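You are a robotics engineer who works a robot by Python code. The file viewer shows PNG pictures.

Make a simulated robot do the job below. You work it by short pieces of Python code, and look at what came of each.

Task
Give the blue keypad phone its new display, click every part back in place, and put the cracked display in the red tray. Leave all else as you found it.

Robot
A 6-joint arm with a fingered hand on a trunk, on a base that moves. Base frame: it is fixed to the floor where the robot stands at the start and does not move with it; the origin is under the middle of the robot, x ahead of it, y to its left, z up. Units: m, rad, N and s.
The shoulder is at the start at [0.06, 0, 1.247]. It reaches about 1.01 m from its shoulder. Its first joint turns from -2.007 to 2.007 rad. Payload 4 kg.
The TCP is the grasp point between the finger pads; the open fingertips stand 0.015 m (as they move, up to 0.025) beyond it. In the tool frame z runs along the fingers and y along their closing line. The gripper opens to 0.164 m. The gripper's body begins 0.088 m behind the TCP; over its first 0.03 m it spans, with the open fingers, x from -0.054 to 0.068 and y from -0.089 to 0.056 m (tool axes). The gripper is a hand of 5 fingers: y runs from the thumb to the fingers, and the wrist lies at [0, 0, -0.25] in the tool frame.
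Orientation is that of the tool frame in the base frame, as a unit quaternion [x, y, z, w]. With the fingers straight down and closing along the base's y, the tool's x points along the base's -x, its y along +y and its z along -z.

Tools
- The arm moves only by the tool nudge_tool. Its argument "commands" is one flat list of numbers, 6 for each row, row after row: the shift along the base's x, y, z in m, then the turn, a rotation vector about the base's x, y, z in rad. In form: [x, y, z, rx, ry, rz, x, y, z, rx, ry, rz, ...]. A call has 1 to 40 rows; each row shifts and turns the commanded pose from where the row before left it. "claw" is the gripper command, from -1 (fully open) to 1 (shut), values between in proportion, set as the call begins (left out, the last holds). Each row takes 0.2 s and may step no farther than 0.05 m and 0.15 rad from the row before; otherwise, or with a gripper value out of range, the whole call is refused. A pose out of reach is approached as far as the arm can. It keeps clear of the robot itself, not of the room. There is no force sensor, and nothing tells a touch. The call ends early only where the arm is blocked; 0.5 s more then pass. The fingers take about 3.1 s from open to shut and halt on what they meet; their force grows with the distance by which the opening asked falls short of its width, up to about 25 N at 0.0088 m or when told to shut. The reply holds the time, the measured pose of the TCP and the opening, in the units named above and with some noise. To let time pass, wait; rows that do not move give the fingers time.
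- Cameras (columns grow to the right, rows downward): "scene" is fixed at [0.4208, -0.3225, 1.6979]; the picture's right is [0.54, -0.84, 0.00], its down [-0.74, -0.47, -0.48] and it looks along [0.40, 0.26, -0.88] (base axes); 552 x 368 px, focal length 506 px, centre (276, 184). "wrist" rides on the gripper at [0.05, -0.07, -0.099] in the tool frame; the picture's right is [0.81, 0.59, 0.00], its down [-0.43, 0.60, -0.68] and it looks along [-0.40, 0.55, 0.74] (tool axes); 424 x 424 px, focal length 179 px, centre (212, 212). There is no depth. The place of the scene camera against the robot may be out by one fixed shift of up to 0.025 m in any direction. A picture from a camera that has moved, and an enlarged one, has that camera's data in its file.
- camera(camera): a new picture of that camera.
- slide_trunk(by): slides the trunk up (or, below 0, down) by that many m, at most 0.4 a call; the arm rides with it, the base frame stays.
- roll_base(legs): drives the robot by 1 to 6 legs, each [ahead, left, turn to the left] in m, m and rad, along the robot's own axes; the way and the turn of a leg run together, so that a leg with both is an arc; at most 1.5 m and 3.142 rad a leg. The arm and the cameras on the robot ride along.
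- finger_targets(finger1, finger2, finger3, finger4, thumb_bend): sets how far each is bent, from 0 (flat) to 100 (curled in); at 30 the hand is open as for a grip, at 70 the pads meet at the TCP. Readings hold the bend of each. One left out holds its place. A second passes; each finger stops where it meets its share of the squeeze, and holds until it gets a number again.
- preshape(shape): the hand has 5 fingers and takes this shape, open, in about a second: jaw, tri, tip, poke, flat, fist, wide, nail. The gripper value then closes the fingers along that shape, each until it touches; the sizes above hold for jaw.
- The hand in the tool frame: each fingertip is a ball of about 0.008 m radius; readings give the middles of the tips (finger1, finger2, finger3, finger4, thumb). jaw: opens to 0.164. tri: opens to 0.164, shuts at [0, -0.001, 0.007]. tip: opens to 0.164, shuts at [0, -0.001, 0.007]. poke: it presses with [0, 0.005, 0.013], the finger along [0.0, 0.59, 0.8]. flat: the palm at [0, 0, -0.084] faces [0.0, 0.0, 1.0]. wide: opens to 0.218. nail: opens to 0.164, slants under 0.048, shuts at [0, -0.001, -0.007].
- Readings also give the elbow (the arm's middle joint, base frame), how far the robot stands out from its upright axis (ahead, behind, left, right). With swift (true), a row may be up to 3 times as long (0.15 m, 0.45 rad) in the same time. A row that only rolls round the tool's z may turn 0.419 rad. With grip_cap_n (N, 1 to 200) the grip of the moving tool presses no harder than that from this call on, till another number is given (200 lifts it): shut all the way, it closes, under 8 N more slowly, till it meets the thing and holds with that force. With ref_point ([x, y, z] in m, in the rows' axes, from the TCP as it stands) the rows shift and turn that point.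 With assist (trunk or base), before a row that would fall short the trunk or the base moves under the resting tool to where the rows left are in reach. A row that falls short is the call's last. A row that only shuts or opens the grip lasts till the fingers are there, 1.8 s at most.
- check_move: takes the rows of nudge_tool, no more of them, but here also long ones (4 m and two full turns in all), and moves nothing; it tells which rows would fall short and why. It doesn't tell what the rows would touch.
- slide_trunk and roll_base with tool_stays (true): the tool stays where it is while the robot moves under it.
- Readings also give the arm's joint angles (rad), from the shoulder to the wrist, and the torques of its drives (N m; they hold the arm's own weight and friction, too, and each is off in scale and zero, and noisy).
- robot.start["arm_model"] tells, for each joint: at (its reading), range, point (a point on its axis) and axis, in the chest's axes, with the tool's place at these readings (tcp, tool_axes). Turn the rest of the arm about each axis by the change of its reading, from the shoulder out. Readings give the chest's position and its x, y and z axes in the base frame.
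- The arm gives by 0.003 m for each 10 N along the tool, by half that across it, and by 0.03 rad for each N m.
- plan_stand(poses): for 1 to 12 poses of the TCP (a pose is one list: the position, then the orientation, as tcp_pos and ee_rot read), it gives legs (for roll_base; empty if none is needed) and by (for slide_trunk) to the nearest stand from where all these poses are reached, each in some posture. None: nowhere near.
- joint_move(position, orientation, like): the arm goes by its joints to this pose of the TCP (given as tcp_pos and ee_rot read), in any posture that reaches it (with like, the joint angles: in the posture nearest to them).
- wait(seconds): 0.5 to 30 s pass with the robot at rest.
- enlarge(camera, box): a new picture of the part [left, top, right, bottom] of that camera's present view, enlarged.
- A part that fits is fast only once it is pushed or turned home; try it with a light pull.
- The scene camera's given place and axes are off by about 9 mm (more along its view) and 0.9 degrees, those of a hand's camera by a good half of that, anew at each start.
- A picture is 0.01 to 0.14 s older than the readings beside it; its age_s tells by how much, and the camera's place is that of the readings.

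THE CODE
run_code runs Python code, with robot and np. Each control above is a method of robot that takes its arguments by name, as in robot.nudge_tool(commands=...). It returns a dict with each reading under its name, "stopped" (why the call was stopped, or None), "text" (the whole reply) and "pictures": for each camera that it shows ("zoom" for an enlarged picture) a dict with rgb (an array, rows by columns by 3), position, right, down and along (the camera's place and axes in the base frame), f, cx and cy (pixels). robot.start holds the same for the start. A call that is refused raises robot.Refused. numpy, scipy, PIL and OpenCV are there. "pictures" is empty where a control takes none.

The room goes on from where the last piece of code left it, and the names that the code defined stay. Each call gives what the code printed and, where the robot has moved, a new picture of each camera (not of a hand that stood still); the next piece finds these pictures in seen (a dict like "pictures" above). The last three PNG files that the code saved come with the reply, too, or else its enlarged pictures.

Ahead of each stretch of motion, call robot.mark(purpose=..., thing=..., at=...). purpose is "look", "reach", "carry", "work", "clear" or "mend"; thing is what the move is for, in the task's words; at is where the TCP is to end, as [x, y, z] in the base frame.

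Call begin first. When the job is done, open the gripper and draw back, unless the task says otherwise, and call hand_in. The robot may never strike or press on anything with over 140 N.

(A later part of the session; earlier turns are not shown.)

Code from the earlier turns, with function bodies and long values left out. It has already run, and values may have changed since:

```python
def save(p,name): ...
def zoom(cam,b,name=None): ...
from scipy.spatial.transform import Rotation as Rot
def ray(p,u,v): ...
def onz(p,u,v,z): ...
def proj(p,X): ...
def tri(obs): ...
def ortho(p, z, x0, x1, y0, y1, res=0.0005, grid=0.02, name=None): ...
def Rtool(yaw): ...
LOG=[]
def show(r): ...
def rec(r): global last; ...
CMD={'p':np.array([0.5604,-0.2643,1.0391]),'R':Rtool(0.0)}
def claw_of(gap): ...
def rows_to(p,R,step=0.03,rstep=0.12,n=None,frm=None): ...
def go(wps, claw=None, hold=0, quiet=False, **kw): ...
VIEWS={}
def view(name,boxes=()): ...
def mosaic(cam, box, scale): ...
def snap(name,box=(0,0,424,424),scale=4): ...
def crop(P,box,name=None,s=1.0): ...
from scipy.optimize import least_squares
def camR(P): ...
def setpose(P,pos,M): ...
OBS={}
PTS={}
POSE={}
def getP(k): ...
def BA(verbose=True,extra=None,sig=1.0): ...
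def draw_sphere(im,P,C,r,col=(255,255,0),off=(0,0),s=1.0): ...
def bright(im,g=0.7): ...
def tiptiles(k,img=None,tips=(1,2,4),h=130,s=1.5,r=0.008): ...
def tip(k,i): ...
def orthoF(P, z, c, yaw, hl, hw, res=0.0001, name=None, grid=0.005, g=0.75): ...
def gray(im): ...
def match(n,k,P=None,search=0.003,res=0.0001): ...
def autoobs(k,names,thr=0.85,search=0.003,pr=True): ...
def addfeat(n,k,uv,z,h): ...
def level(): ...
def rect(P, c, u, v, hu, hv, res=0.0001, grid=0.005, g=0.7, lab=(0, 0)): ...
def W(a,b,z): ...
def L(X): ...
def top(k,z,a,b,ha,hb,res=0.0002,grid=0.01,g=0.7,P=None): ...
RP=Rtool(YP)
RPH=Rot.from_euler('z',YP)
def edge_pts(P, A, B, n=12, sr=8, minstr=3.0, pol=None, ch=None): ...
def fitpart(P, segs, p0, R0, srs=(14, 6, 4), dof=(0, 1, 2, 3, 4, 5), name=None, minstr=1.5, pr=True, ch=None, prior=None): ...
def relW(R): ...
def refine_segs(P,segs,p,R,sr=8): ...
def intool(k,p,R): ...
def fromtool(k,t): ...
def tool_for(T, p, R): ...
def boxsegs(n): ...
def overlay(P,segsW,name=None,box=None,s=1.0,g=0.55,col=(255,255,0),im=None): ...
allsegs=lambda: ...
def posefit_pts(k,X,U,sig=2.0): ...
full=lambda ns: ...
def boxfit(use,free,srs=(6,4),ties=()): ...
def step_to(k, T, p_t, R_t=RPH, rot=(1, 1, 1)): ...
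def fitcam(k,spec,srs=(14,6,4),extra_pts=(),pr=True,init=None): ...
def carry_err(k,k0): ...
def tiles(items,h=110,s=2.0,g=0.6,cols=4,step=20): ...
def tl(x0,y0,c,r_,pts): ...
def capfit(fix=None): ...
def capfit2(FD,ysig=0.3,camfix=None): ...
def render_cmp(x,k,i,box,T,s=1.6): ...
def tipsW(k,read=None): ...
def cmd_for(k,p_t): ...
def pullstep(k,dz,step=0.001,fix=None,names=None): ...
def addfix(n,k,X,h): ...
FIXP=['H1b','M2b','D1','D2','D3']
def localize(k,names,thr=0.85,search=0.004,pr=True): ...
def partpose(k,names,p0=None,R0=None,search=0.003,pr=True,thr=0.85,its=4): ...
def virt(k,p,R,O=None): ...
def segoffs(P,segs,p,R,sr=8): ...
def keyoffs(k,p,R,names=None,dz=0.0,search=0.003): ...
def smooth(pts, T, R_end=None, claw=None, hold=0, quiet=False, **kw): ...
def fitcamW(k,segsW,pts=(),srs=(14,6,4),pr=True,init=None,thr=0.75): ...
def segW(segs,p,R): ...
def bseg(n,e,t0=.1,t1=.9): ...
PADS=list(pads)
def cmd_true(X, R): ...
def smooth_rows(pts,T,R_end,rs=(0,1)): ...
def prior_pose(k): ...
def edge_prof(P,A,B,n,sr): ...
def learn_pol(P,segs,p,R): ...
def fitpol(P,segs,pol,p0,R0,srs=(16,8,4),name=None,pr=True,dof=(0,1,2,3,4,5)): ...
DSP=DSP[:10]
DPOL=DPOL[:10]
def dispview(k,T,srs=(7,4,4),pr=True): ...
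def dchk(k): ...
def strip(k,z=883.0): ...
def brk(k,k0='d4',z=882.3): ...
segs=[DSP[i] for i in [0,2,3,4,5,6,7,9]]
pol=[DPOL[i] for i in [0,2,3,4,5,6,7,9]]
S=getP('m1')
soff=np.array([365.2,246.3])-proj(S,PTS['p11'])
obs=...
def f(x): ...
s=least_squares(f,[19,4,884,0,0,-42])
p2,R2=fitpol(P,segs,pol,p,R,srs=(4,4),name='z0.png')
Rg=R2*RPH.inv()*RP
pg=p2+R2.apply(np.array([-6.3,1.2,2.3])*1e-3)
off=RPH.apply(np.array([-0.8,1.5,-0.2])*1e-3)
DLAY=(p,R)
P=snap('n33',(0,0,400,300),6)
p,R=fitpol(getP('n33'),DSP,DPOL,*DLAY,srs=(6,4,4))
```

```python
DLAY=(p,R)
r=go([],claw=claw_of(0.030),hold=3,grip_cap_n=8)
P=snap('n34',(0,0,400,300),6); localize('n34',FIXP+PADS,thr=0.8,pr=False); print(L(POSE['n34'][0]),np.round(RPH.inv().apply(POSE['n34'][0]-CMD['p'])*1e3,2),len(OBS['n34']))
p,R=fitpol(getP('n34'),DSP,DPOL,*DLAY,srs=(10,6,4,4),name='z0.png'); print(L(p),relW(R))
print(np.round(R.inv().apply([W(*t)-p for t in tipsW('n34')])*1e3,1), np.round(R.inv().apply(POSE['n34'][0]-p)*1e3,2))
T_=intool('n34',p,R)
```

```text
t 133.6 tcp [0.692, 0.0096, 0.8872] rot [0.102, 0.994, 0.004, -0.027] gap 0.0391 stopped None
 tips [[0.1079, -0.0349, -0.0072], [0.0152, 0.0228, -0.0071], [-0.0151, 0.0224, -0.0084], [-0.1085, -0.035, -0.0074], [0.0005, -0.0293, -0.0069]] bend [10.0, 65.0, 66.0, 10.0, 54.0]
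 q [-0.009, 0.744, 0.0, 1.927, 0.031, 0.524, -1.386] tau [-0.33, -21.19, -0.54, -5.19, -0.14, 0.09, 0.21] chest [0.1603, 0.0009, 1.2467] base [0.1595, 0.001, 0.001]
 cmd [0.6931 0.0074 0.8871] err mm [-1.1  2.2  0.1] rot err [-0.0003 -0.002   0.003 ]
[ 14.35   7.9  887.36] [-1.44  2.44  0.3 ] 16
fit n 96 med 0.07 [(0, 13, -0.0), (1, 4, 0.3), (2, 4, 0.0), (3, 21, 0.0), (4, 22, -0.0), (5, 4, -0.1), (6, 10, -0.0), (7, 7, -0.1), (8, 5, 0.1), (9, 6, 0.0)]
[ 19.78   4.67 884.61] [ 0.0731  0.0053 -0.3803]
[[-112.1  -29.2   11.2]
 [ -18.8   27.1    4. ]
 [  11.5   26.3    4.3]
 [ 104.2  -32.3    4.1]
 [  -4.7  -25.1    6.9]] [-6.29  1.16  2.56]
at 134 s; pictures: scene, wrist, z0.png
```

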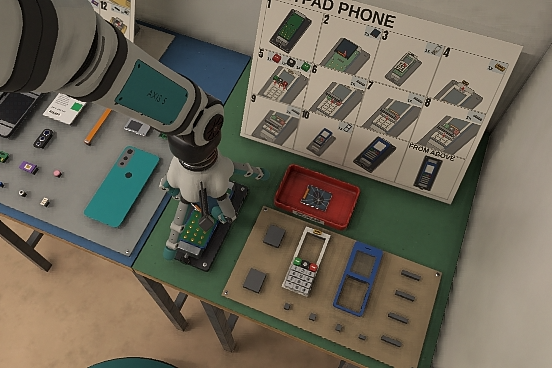

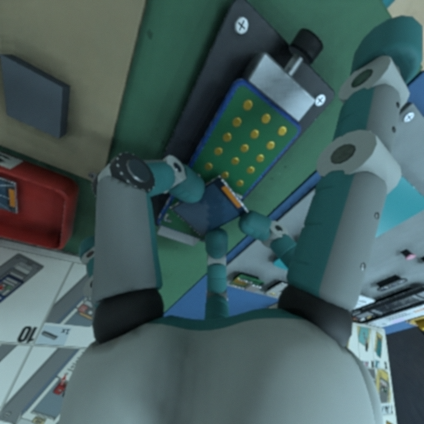

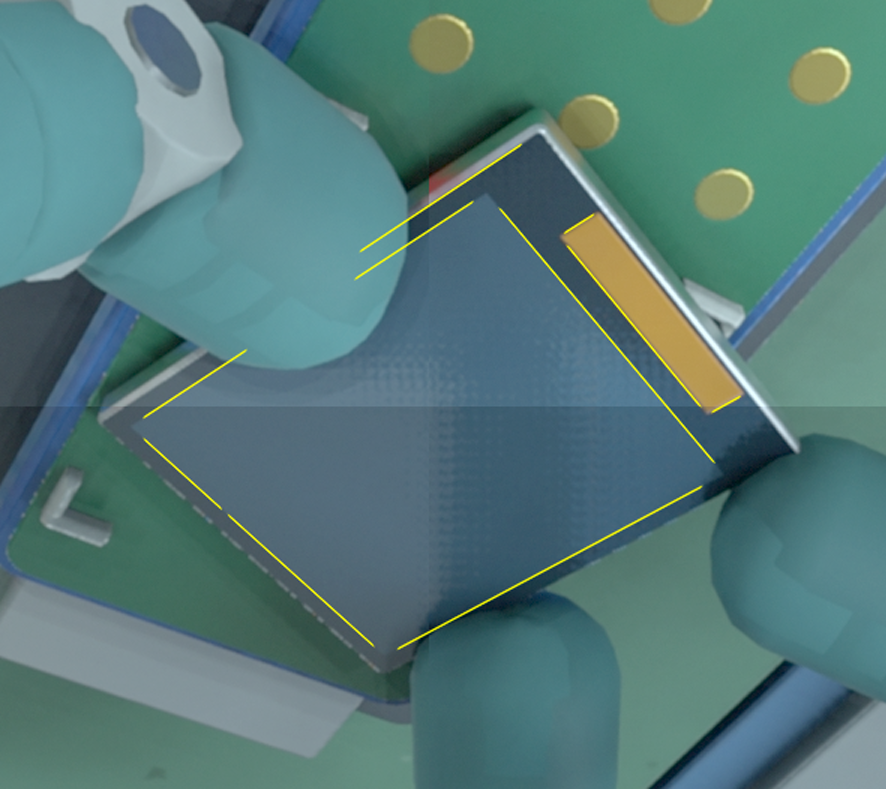

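```python
r=rec(robot.finger_targets(finger1=0,finger4=0))
def dv(k,T,srs=(8,5,4)):
    P=snap(k,(0,0,400,300),6); localize(k,FIXP+PADS,thr=0.8,pr=False); print(k,'tcp',L(POSE[k][0]),np.round(RPH.inv().apply(POSE[k][0]-CMD['p'])*1e3,2),len(OBS[k]))
    p,R=fitpol(getP(k),DSP,DPOL,*fromtool(k,T),srs=srs,name='z0.png'); print(' display',L(p),relW(R))
    print(np.round(R.inv().apply([W(*t)-p for t in tipsW(k)])*1e3,1)[[1,2,4]].tolist(), np.round(R.inv().apply(POSE[k][0]-p)*1e3,2),LOG[-1]['bend'],tipsW(k)[0])
    return intool(k,p,R)
T_=dv('n35',T_)
r=go([(CMD['p']+np.array([0,0,0.006]),None,0.002)],quiet=True)
T_=dv('n36',T_)
```

```text
n35 tcp [ 14.46   8.08 887.22] [-1.33  2.62  0.16] 16
fit n 97 med 0.06 [(0, 13, -0.0), (1, 4, 0.2), (2, 4, 0.0), (3, 21, 0.0), (4, 21, -0.0), (5, 4, 0.0), (6, 12, -0.0), (7, 7, -0.2), (8, 5, 0.1), (9, 6, 0.0)]
 display [ 19.84   4.76 884.57] [ 0.0855  0.     -0.3795]
[[-18.7, 27.4, 2.4], [11.6, 26.5, 3.8], [-4.6, -24.9, 7.1]] [-6.26  1.3   2.45] [9.0, 65.0, 66.0, 8.0, 54.0] [-97.13  18.69 898.28]
n36 tcp [ 14.89   8.63 892.02] [-0.91  3.17 -1.03] 18
fit n 99 med 0.08 [(0, 13, -0.0), (1, 4, 0.3), (2, 4, 0.0), (3, 21, 0.0), (4, 22, -0.1), (5, 4, -0.0), (6, 12, -0.0), (7, 7, -0.1), (8, 6, 0.2), (9, 6, -0.0)]
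 display [ 20.16   5.29 889.24] [ 0.0918  0.0031 -0.3767]
[[-18.4, 27.5, 4.6], [11.7, 26.5, 3.9], [-4.7, -24.8, 7.3]] [-6.18  1.4   2.54] [8.0, 66.0, 66.0, 8.0, 54.0] [-97.91  19.18 902.62]
at 135 s; pictures: scene, wrist, z0.png
```

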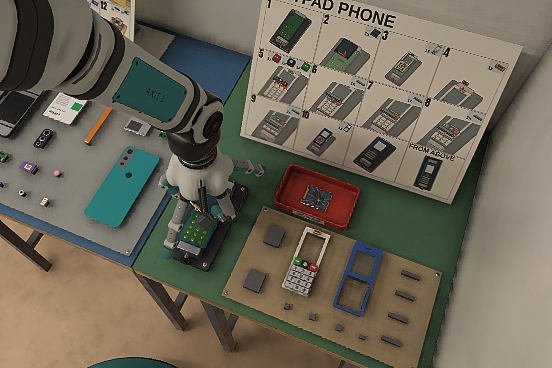

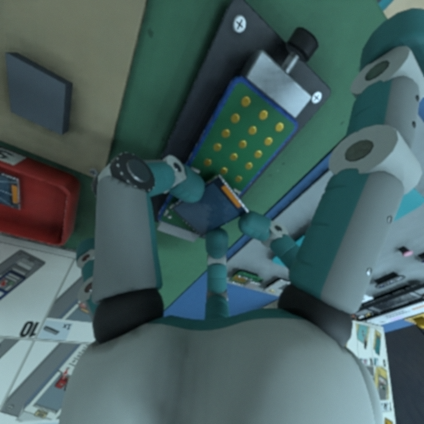

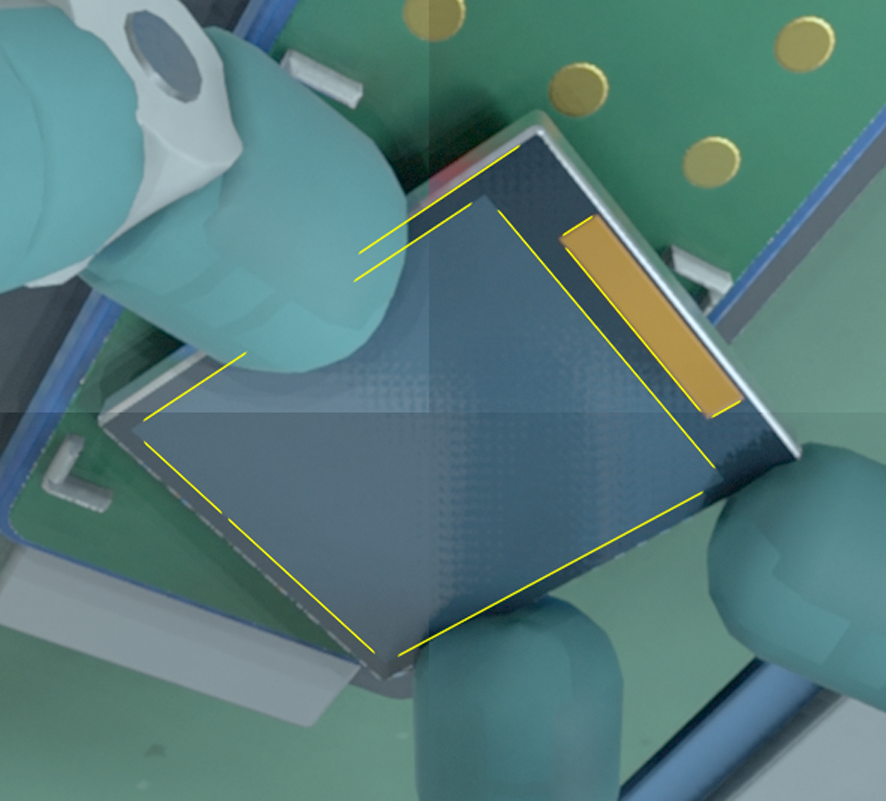

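```python
cp,cR=step_to('n36',T_,W(23.6,0.6,887.3))
robot.mark(purpose='carry',thing='new display',at=[float(x) for x in cp-np.array([0,0,0.003])])
mid=(CMD['p']+cp)/2+np.array([0,0,0.0008])
r=smooth([mid,cp],1.4,R_end=cR,quiet=True)
T_=dv('n37',T_)
```

```text
n37 tcp [ 18.33   0.9  890.36] [ 0.    2.07 -0.51] 18
fit n 98 med 0.1 [(0, 13, -0.0), (1, 4, 0.2), (2, 4, 0.1), (3, 21, 0.1), (4, 21, -0.0), (5, 4, -0.0), (6, 14, 0.0), (7, 7, -0.1), (8, 5, 0.2), (9, 5, -0.0)]
 display [ 24.53  -0.52 887.72] [-0.0001  0.0001 -0.0055]
[[-18.5, 27.5, 4.7], [11.7, 26.5, 3.9], [-4.7, -24.8, 7.5]] [-6.21  1.39  2.64] [8.0, 66.0, 67.0, 8.0, 54.0] [-90.83 -29.21 901.57]
at 137 s; pictures: scene, wrist, z0.png
```

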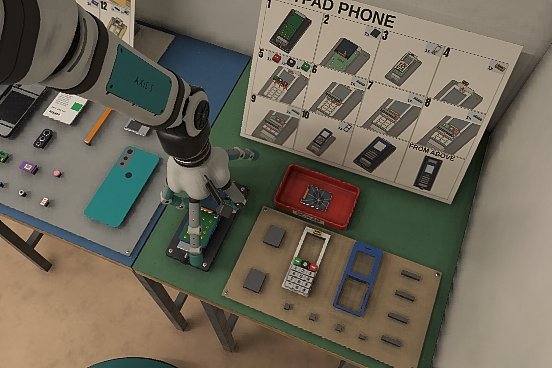

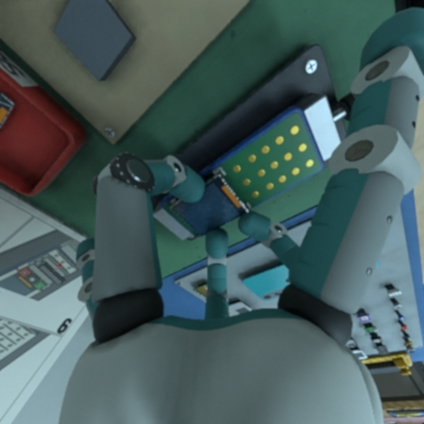

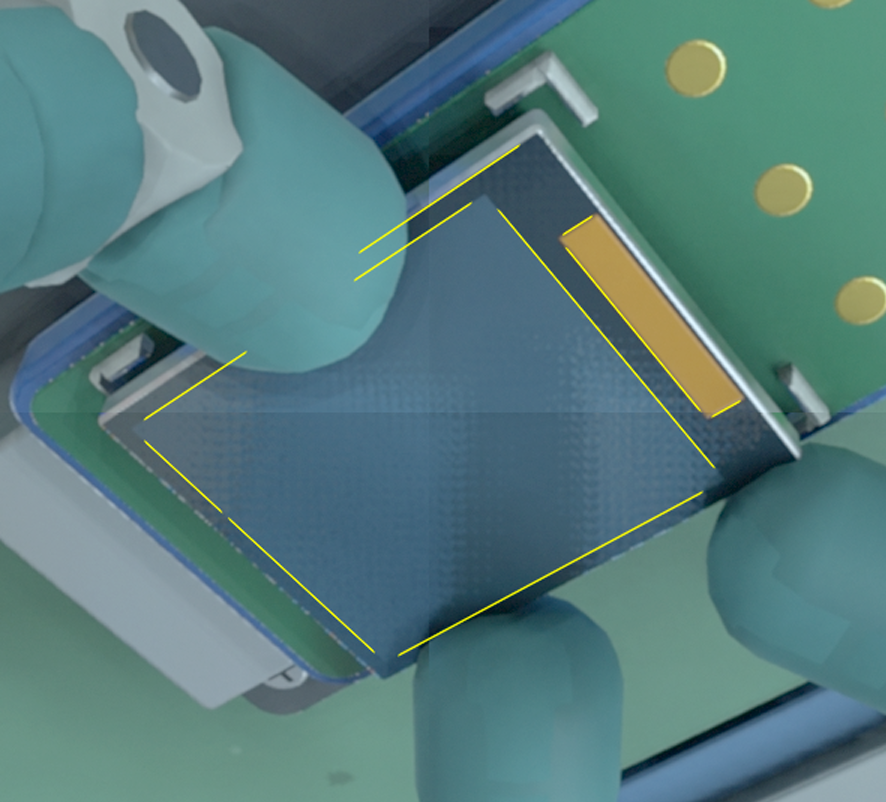

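```python
cp,cR=step_to('n37',T_,W(23.7,0.2,885.9),rot=(0,0,0.9))
r=go([(cp,cR,0.001)],quiet=True)
T_=dv('n38',T_)
```

```text
n38 tcp [ 17.11   2.07 888.59] [-0.38  2.55 -0.47] 18
fit n 98 med 0.11 [(0, 13, -0.0), (1, 4, 0.1), (2, 4, 0.1), (3, 21, 0.1), (4, 22, 0.0), (5, 4, -0.1), (6, 14, -0.0), (7, 7, -0.1), (8, 4, 0.2), (9, 5, 0.0)]
 display [ 23.3    0.65 886.  ] [-0.0023  0.001   0.0023]
[[-18.5, 27.5, 4.6], [11.7, 26.6, 3.9], [-4.7, -24.8, 7.5]] [-6.19  1.42  2.58] [8.0, 66.0, 67.0, 8.0, 54.0] [-91.8  -28.89 899.92]
at 138 s; pictures: scene, wrist, z0.png
```

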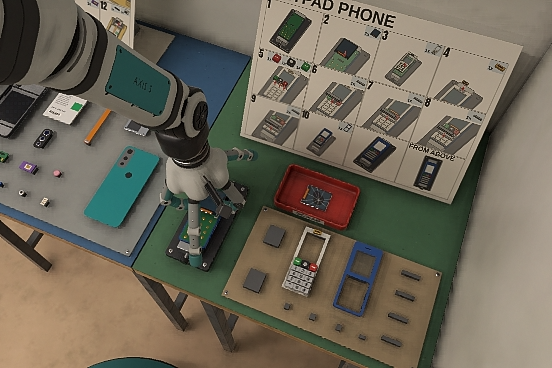

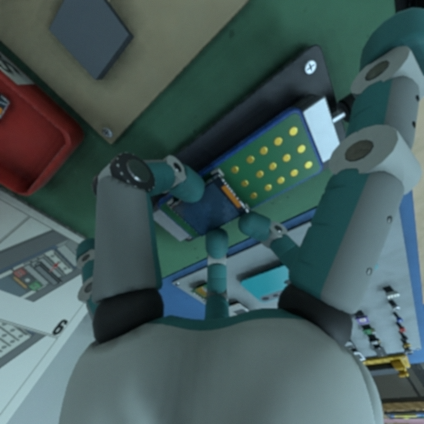

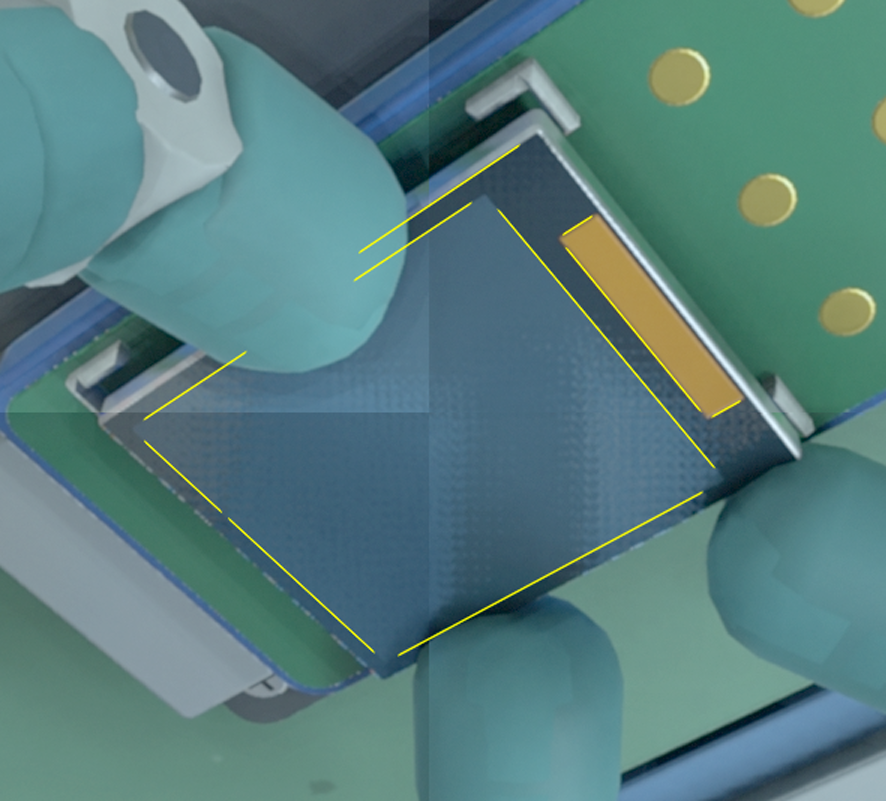

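```python
r=go([(CMD['p']+RPH.apply(np.array([0.45,-0.45,-0.6])*1e-3),None,0.001)],quiet=True)
T_=dv('n39',T_)
```

```text
n39 tcp [ 17.69   1.46 888.7 ] [-0.25  2.39  0.25] 18
fit n 98 med 0.12 [(0, 13, -0.0), (1, 4, 0.2), (2, 4, 0.1), (3, 21, 0.1), (4, 21, -0.0), (5, 4, -0.0), (6, 14, 0.0), (7, 7, -0.1), (8, 4, 0.1), (9, 6, -0.0)]
 display [ 23.89   0.05 886.11] [-0.0021  0.0007  0.0025]
[[-18.5, 27.5, 4.6], [11.7, 26.6, 3.9], [-4.7, -24.8, 7.5]] [-6.19  1.42  2.59] [8.0, 66.0, 67.0, 8.0, 54.0] [-91.21 -29.52 900.  ]
at 138 s; pictures: scene, wrist, z0.png
```

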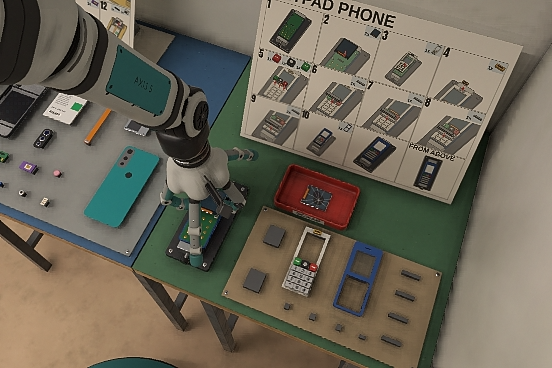

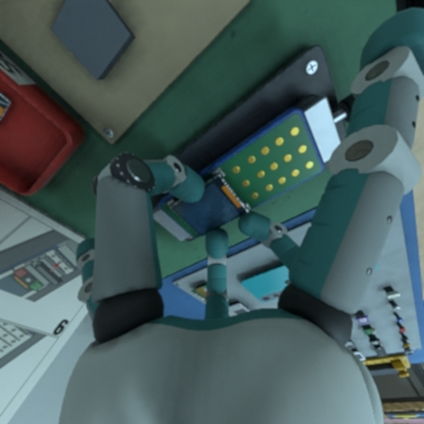

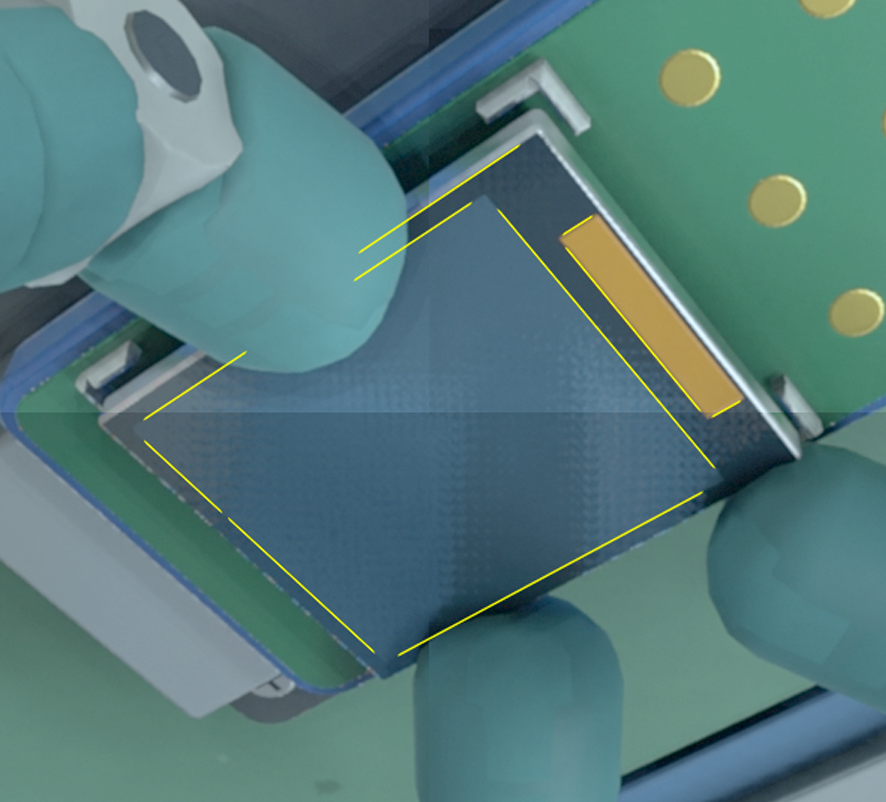

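```python
r=go([(CMD['p']+RPH.apply(np.array([0,0,-1.8])*1e-3),None,0.0009)],quiet=True)
T_=dv('n40',T_)
```

```text
n40 tcp [ 17.31   1.21 887.09] [-0.63  2.14  0.44] 18
fit n 99 med 0.11 [(0, 13, -0.1), (1, 4, 0.1), (2, 4, 0.2), (3, 21, 0.1), (4, 21, -0.1), (5, 4, -0.0), (6, 14, -0.0), (7, 7, -0.2), (8, 5, 0.2), (9, 6, 0.1)]
 display [ 23.44  -0.46 884.52] [0.0165 0.0269 0.0063]
[[-18.7, 27.7, 4.6], [10.4, 26.1, 2.9], [-4.2, -23.7, 7.1]] [-6.19  1.75  2.37] [5.0, 66.0, 67.0, 6.0, 54.0] [-91.41 -29.54 900.33]
at 139 s; pictures: scene, wrist, z0.png
```

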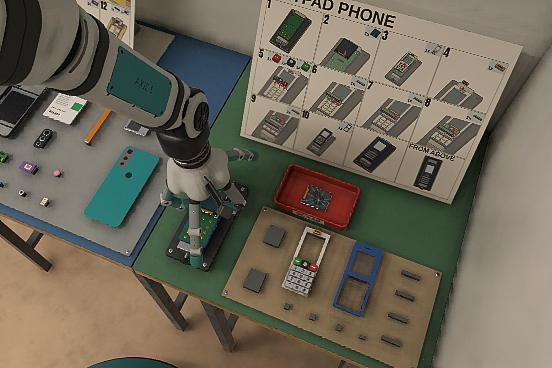

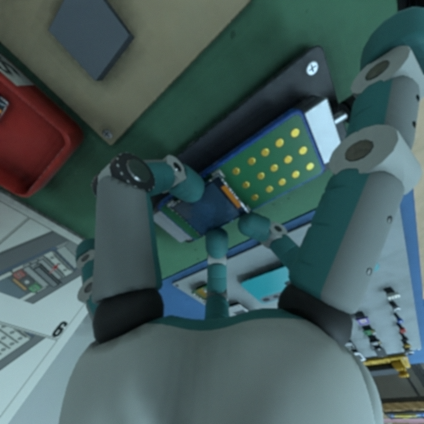

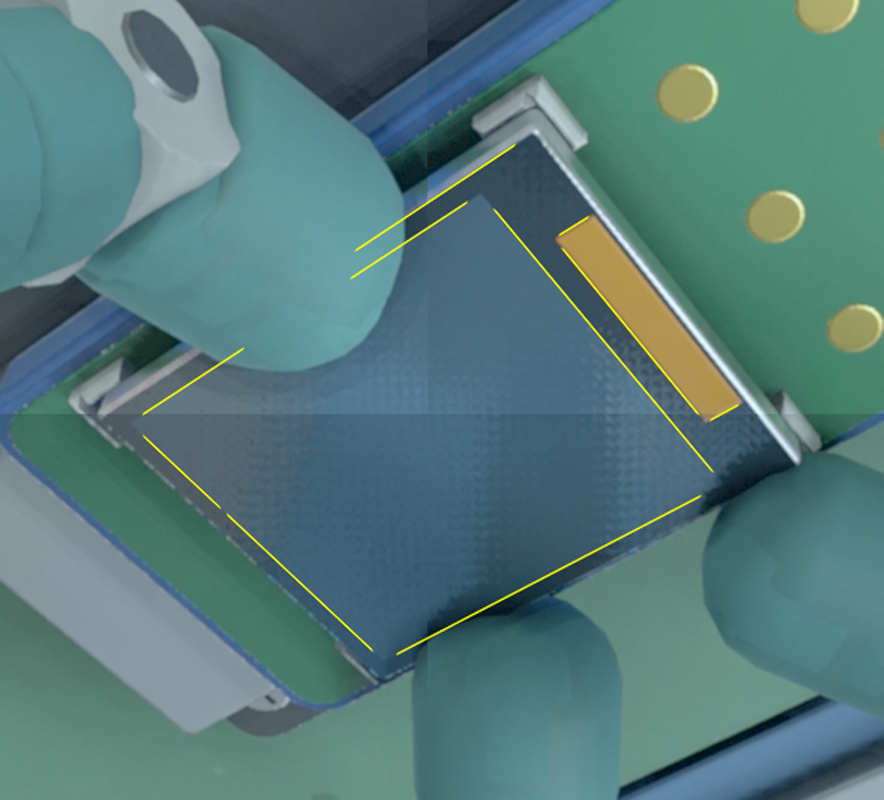

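```python
r=go([(CMD['p']+RPH.apply(np.array([0.7,0.35,-0.2])*1e-3),None,0.001)],quiet=True)
T_=dv('n41',T_)
```

```text
n41 tcp [ 18.28   1.77 886.27] [-0.36  2.35 -0.18] 18
fit n 98 med 0.12 [(0, 13, -0.1), (1, 4, 0.2), (2, 4, 0.1), (3, 21, 0.1), (4, 22, -0.0), (5, 4, 0.0), (6, 13, -0.0), (7, 7, -0.1), (8, 5, 0.2), (9, 5, 0.1)]
 display [ 24.39   0.14 883.69] [ 0.0133  0.0138 -0.0001]
[[-18.0, 27.6, 3.4], [10.3, 26.1, 2.9], [-4.0, -23.8, 7.1]] [-6.15  1.66  2.48] [0.0, 66.0, 67.0, 2.0, 54.0] [-92.37 -28.82 899.06]
at 140 s; pictures: scene, wrist, z0.png
```

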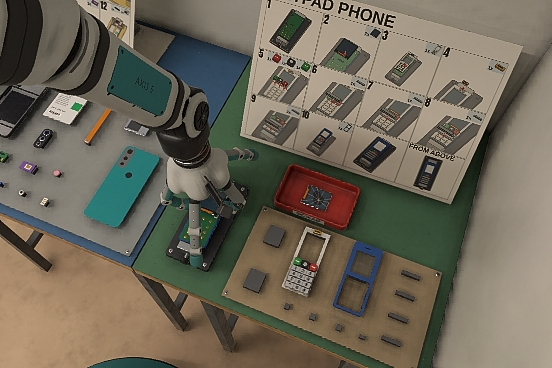

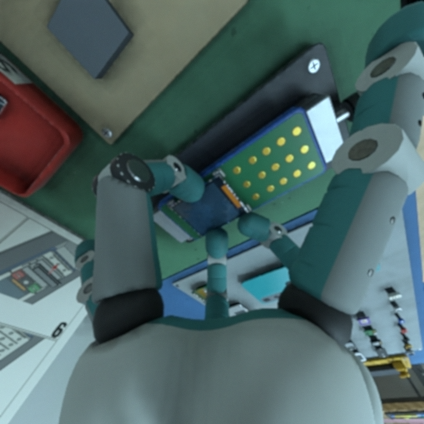

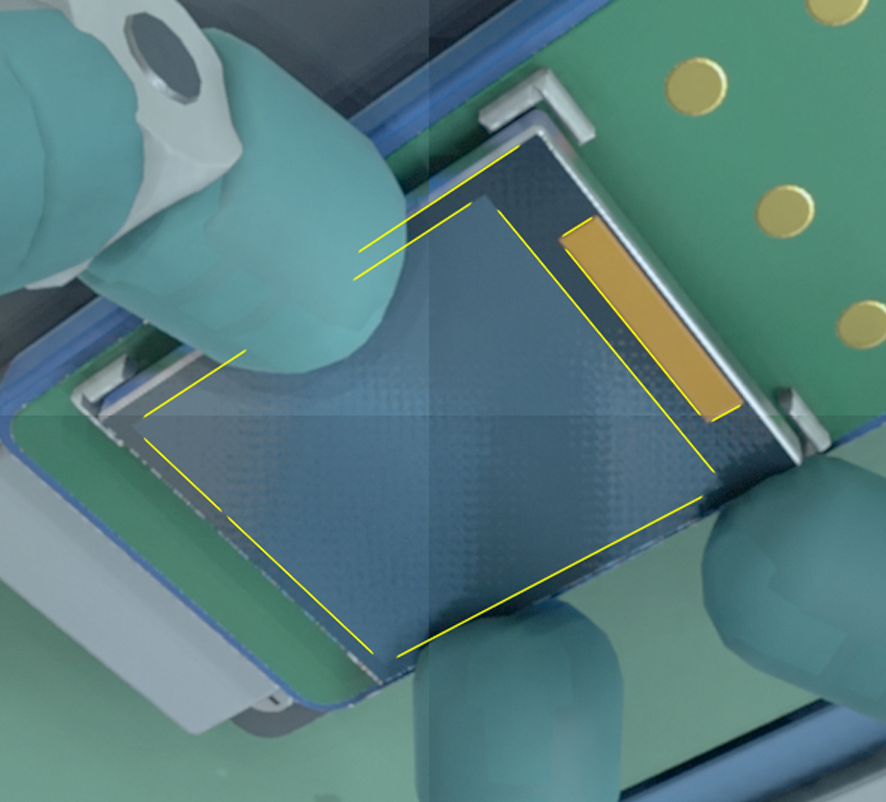

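```python
robot.mark(purpose='clear',thing='new display',at=[float(x) for x in CMD['p']])
r=go([],claw=claw_of(0.049),hold=3,grip_cap_n=25,quiet=True)
dchk('n42'); print(np.round(strip('n42'),4),np.round(brk('n42'),2))
crop(VIEWS['n42'],(800,850,1800,1600),'z0.png',1.0)
```

```text
n42 tcp [ 18.39   2.05 886.43] [-0.73  2.54 -0.02]
[[  3.74  31.63 886.03]
 [ 38.6   29.84 887.92]
 [ 20.45 -27.91 890.72]]
  display [ 24.17   0.05 882.93] [-0.0002 -0.0021 -0.0108]
[ 0.2454 22.1695  4.3809 -0.0108] [0.02 0.02 0.98]
at 142 s; pictures: scene, wrist, z0.png
```

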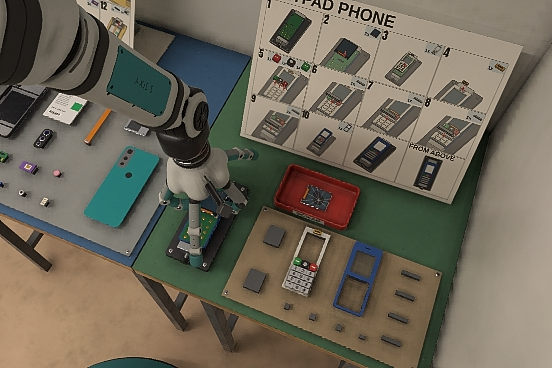

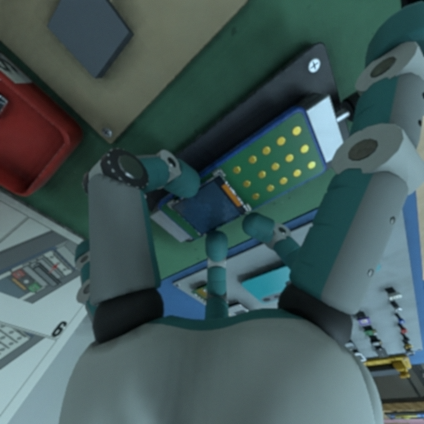

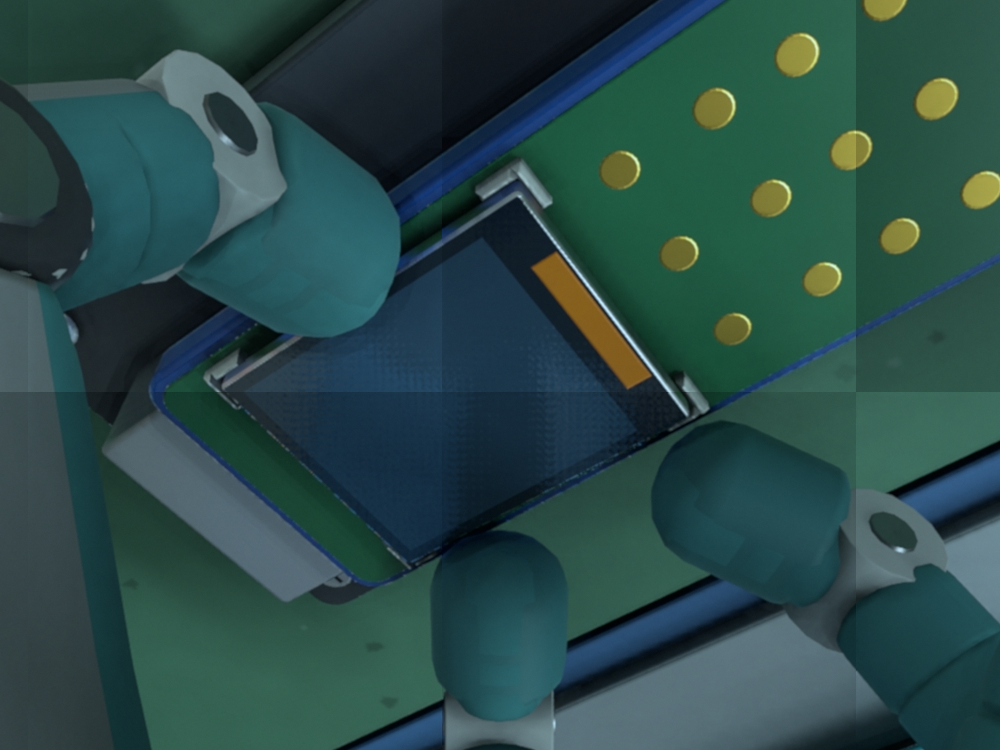

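```python
robot.mark(purpose='work',thing='new display',at=[float(x) for x in W(22,-1,886)])
r=go([(CMD['p']+np.array([0,0,0.004]),None,0.004),(W(21.5,-2,895),RP,0.004)],quiet=True)
r=go([(W(21.7,-2.6,893),RP,0.0008),(W(21.7,-2.6,891),RP,0.001)],claw=claw_of(0.016),quiet=True)
dchk('n43'); print(np.round(strip('n43'),4),np.round(brk('n43'),2))
r=go([(W(21.7,-2.6,880),RP,0.0025)],hold=1)
dchk('n44'); print(np.round(strip('n44'),4),np.round(brk('n44'),2))
crop(VIEWS['n44'],(800,850,1800,1600),'z0.png',1.0)
```

```text
n43 tcp [ 21.13  -0.74 890.42] [-0.91  1.72 -0.58]
[[ 14.44  15.27 892.81]
 [ 31.94  15.26 893.05]
 [ 24.34 -13.24 893.13]]
  display [ 24.09  -0.02 883.11] [ 0.0032 -0.0019 -0.0129]
[ 0.2861 22.2199  4.3509 -0.0129] [-0.02  0.02  0.97]
t 146.6 tcp [0.6995, 0.002, 0.8848] rot [-0.093, 0.996, -0.001, -0.001] gap 0.018 stopped None
 tips [[0.1093, -0.0359, -0.0077], [0.008, 0.0118, -0.0106], [-0.0072, 0.0106, -0.0111], [-0.1092, -0.0351, -0.0068], [-0.0001, -0.0129, -0.0101]] bend [8.0, 74.0, 74.0, 9.0, 61.0]
 q [-0.003, 0.744, 0.0, 1.939, -0.002, 0.461, -1.752] tau [0.94, -15.69, -0.69, -3.56, -0.32, -0.13, 0.19] chest [0.159, 0.0015, 1.2475] base [0.1594, 0.001, 0.001]
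 cmd [0.7004 0.0006 0.88  ] err mm [-0.9  1.4  4.8] rot err [-0.0022  0.0018 -0.0005]
n44 tcp [ 21.37  -0.73 885.29] [-0.67  1.77  5.29]
[[ 15.67  13.88 891.55]
 [ 30.88  12.69 892.04]
 [ 23.78 -10.82 891.12]]
  display [ 24.17   0.01 882.93] [ 0.0011 -0.0004 -0.0097]
[ 0.1434 22.1436  4.3733 -0.0114] [-0.02  0.02  0.99]
at 147 s; pictures: scene, wrist, z0.png
```

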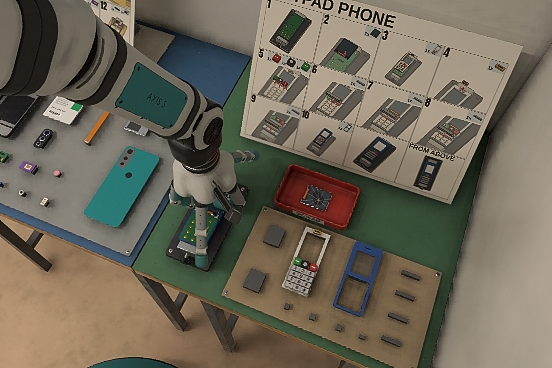

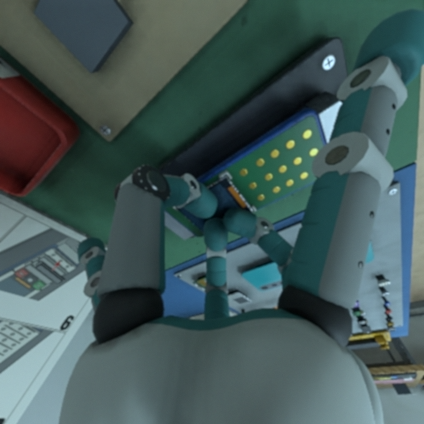

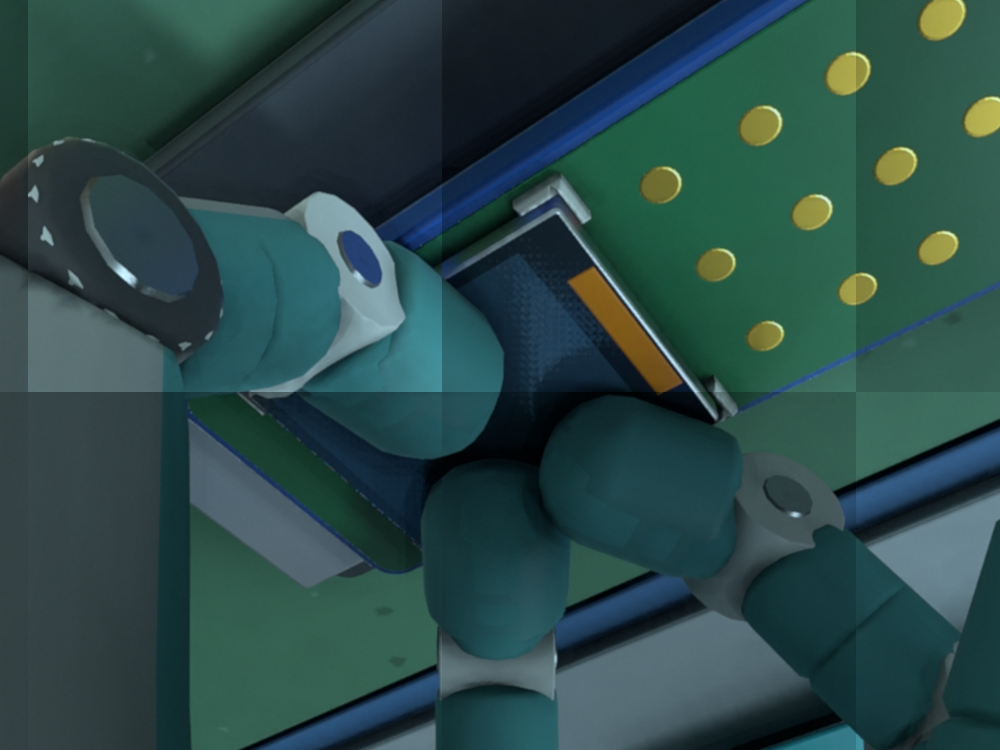

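```python
r=go([(W(21.7,-2.6,872),RP,0.0025)],hold=1)
dchk('n45'); print(np.round(strip('n45'),4),np.round(brk('n45'),2))
crop(VIEWS['n45'],(800,850,1800,1600),'z0.png',1.0)
```

```text
t 148.1 tcp [0.6996, 0.0004, 0.8822] rot [-0.093, 0.996, -0.001, 0.0] gap 0.0181 stopped None
 tips [[0.099, -0.0317, 0.0016], [0.0066, 0.0082, -0.013], [-0.0077, 0.0075, -0.013], [-0.0918, -0.03, 0.0044], [0.0003, -0.0109, -0.0131]] bend [17.0, 75.0, 76.0, 25.0, 100.0]
 q [-0.002, 0.752, 0.0, 1.932, 0.0, 0.456, -1.754] tau [1.11, -9.86, -0.77, -1.21, -0.22, -0.47, 0.1] chest [0.1583, 0.0023, 1.2461] base [0.1594, 0.001, 0.001]
 cmd [0.7004 0.0006 0.872 ] err mm [-0.8 -0.2 10.2] rot err [-0.002  -0.0002 -0.0005]
n45 tcp [ 21.94  -0.93 882.2 ] [-0.07  1.68 10.2 ]
[[ 17.63  10.09 890.87]
 [ 31.93   9.4  890.87]
 [ 23.95  -9.   891.02]]
  display [ 24.35   0.31 882.66] [ 0.0096 -0.0058 -0.0046]
[ 0.073  22.1562  4.4062 -0.0089] [ 0.02 -0.02  0.98]
at 148 s; pictures: scene, wrist, z0.png
```

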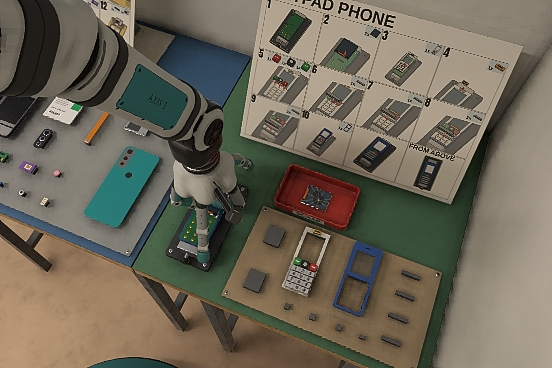

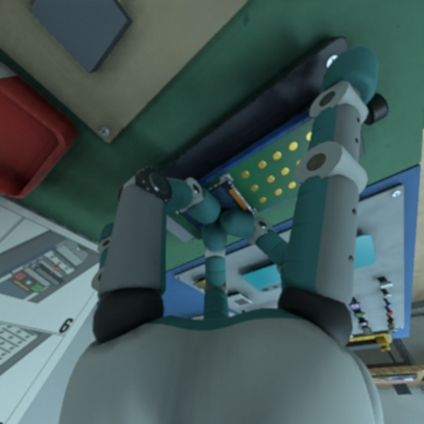

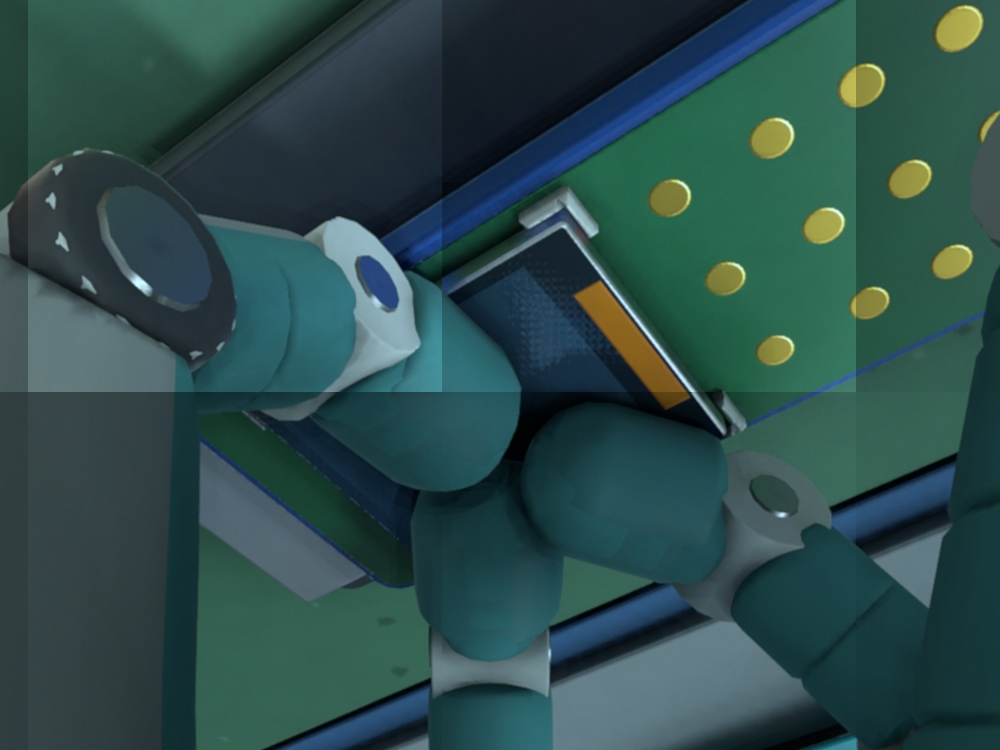

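```python
r=go([(W(21.7,-2.6,890.5),RP,0.004)],hold=1)
dchk('n46'); print(np.round(strip('n46'),4),np.round(brk('n46'),2))
crop(VIEWS['n46'],(800,850,1800,1600),'z0.png',1.0)
```

```text
t 149.8 tcp [0.6992, 0.0021, 0.8897] rot [-0.093, 0.996, -0.001, -0.001] gap 0.016 stopped None
 tips [[0.1092, -0.0345, -0.0068], [0.0097, 0.0123, -0.0088], [-0.0087, 0.013, -0.0066], [-0.1125, -0.0359, -0.0113], [0.0006, -0.0158, -0.0081]] bend [8.0, 72.0, 72.0, 0.0, 60.0]
 q [-0.003, 0.728, 0.0, 1.948, -0.002, 0.466, -1.751] tau [0.48, -21.17, -0.42, -5.46, -0.14, 0.0, 0.15] chest [0.1597, 0.0016, 1.2465] base [0.1595, 0.001, 0.001]
 cmd [0.7004 0.0006 0.8905] err mm [-1.2  1.5 -0.8] rot err [-0.0022  0.0018 -0.0005]
n46 tcp [ 21.06  -0.58 889.76] [-1.    1.87 -0.74]
[[ 13.66  14.53 894.21]
 [ 32.06  15.23 892.01]
 [ 22.76 -13.57 893.59]]
  display [ 23.94  -0.62 883.51] [-0.0123  0.0099 -0.016 ]
[ 0.1887 22.1809  4.4151 -0.0114] [0.02 0.02 0.98]
at 150 s; pictures: scene, wrist, z0.png
```

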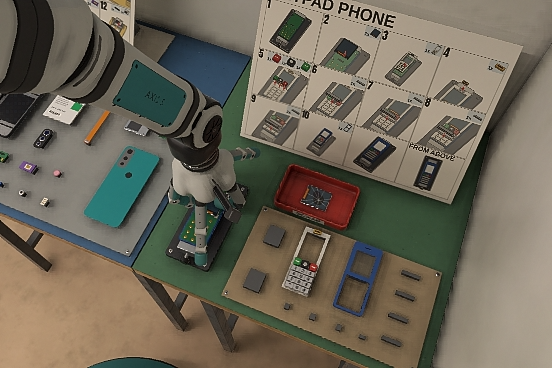

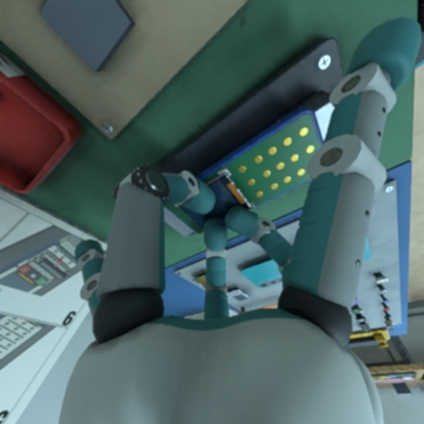

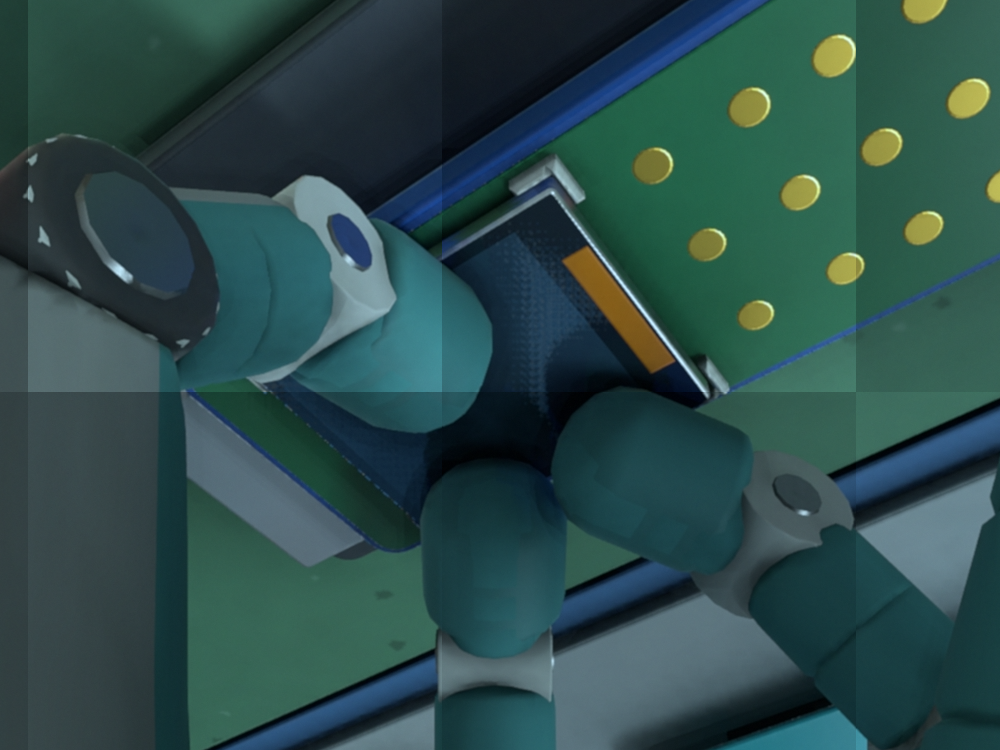

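```python
robot.mark(purpose='work',thing='new display',at=[float(x) for x in W(21.7,3.5,886.3)])
r=go([(W(22.2,1.7,891),RP,0.001)],claw=claw_of(0.049),quiet=True,grip_cap_n=25)
r=go([(W(22.2,1.7,886.4),RP,0.0025)],quiet=True)
dchk('n47'); print(np.round(strip('n47'),4),np.round(brk('n47'),2))
```

```text
n47 tcp [ 21.8    3.41 885.66] [-0.71  1.6  -0.74]
[[  4.79  32.91 888.16]
 [ 43.19  32.12 887.75]
 [ 23.91 -26.88 888.26]]
  display [ 24.2    0.   882.99] [-0.0012 -0.0017 -0.0098]
[ 0.2103 22.1826  4.4369 -0.0099] [0.06 0.06 0.99]
at 153 s; pictures: scene, wrist, 2658_zoom.png, 2659_zoom.png, 2660_zoom.png
```

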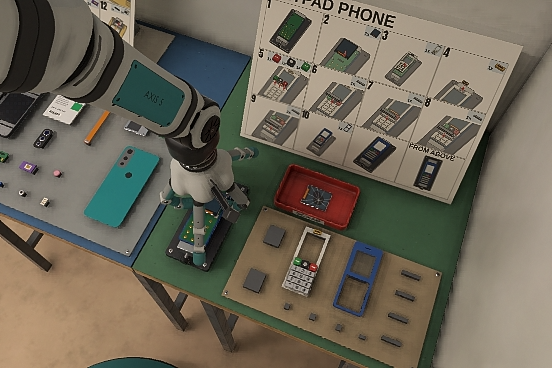

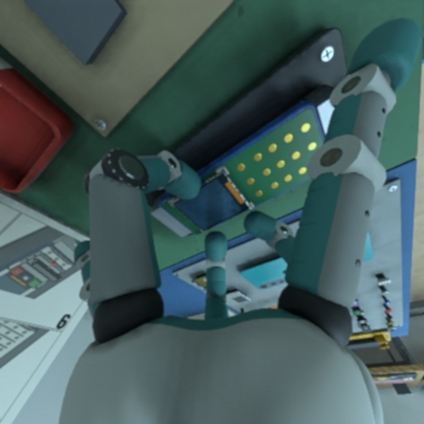

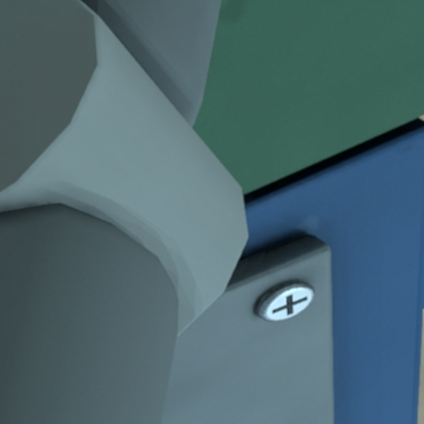

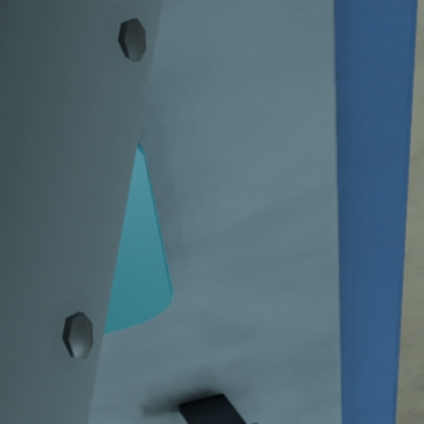

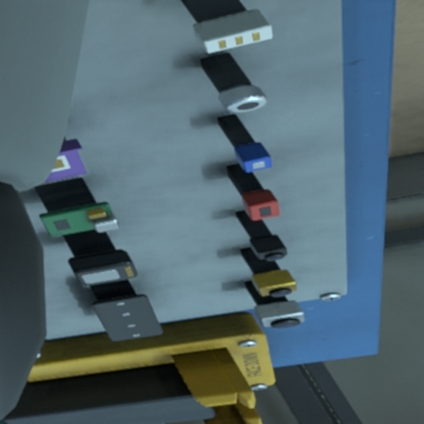

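```python
r=go([],claw=claw_of(0.043),hold=4,grip_cap_n=1)
dchk('n48'); print(np.round(strip('n48'),4),np.round(brk('n48'),2))
crop(VIEWS['n48'],(800,850,1800,1600),'z0.png',1.0)
```

```text
t 154.7 tcp [0.7, 0.0055, 0.8854] rot [-0.093, 0.996, -0.001, -0.001] gap 0.047 stopped None
 tips [[0.1084, -0.036, -0.0071], [0.0173, 0.0236, -0.0084], [-0.0172, 0.0253, -0.0069], [-0.1111, -0.0358, -0.0094], [0.0003, -0.0308, -0.0065]] bend [9.0, 64.0, 64.0, 0.0, 52.0]
 q [-0.012, 0.737, 0.0, 1.946, -0.003, 0.459, -1.742] tau [0.15, -21.49, -0.72, -5.34, -0.11, 0.01, 0.15] chest [0.1597, 0.0016, 1.2465] base [0.1594, 0.001, 0.001]
 cmd [0.7001 0.0049 0.8864] err mm [-0.1  0.6 -1. ] rot err [-0.0022  0.0018 -0.0005]
n48 tcp [ 21.75   3.34 885.72] [-0.74  1.52 -0.68]
[[  6.75  29.75 889.73]
 [ 41.25  31.44 888.23]
 [ 23.75 -24.66 888.01]]
  display [ 24.15   0.36 882.96] [-0.0007 -0.0023 -0.0014]
[ 0.3564 22.1787  4.365  -0.0018] [0.06 0.1  0.95]
at 155 s; pictures: scene, wrist, z0.png
```

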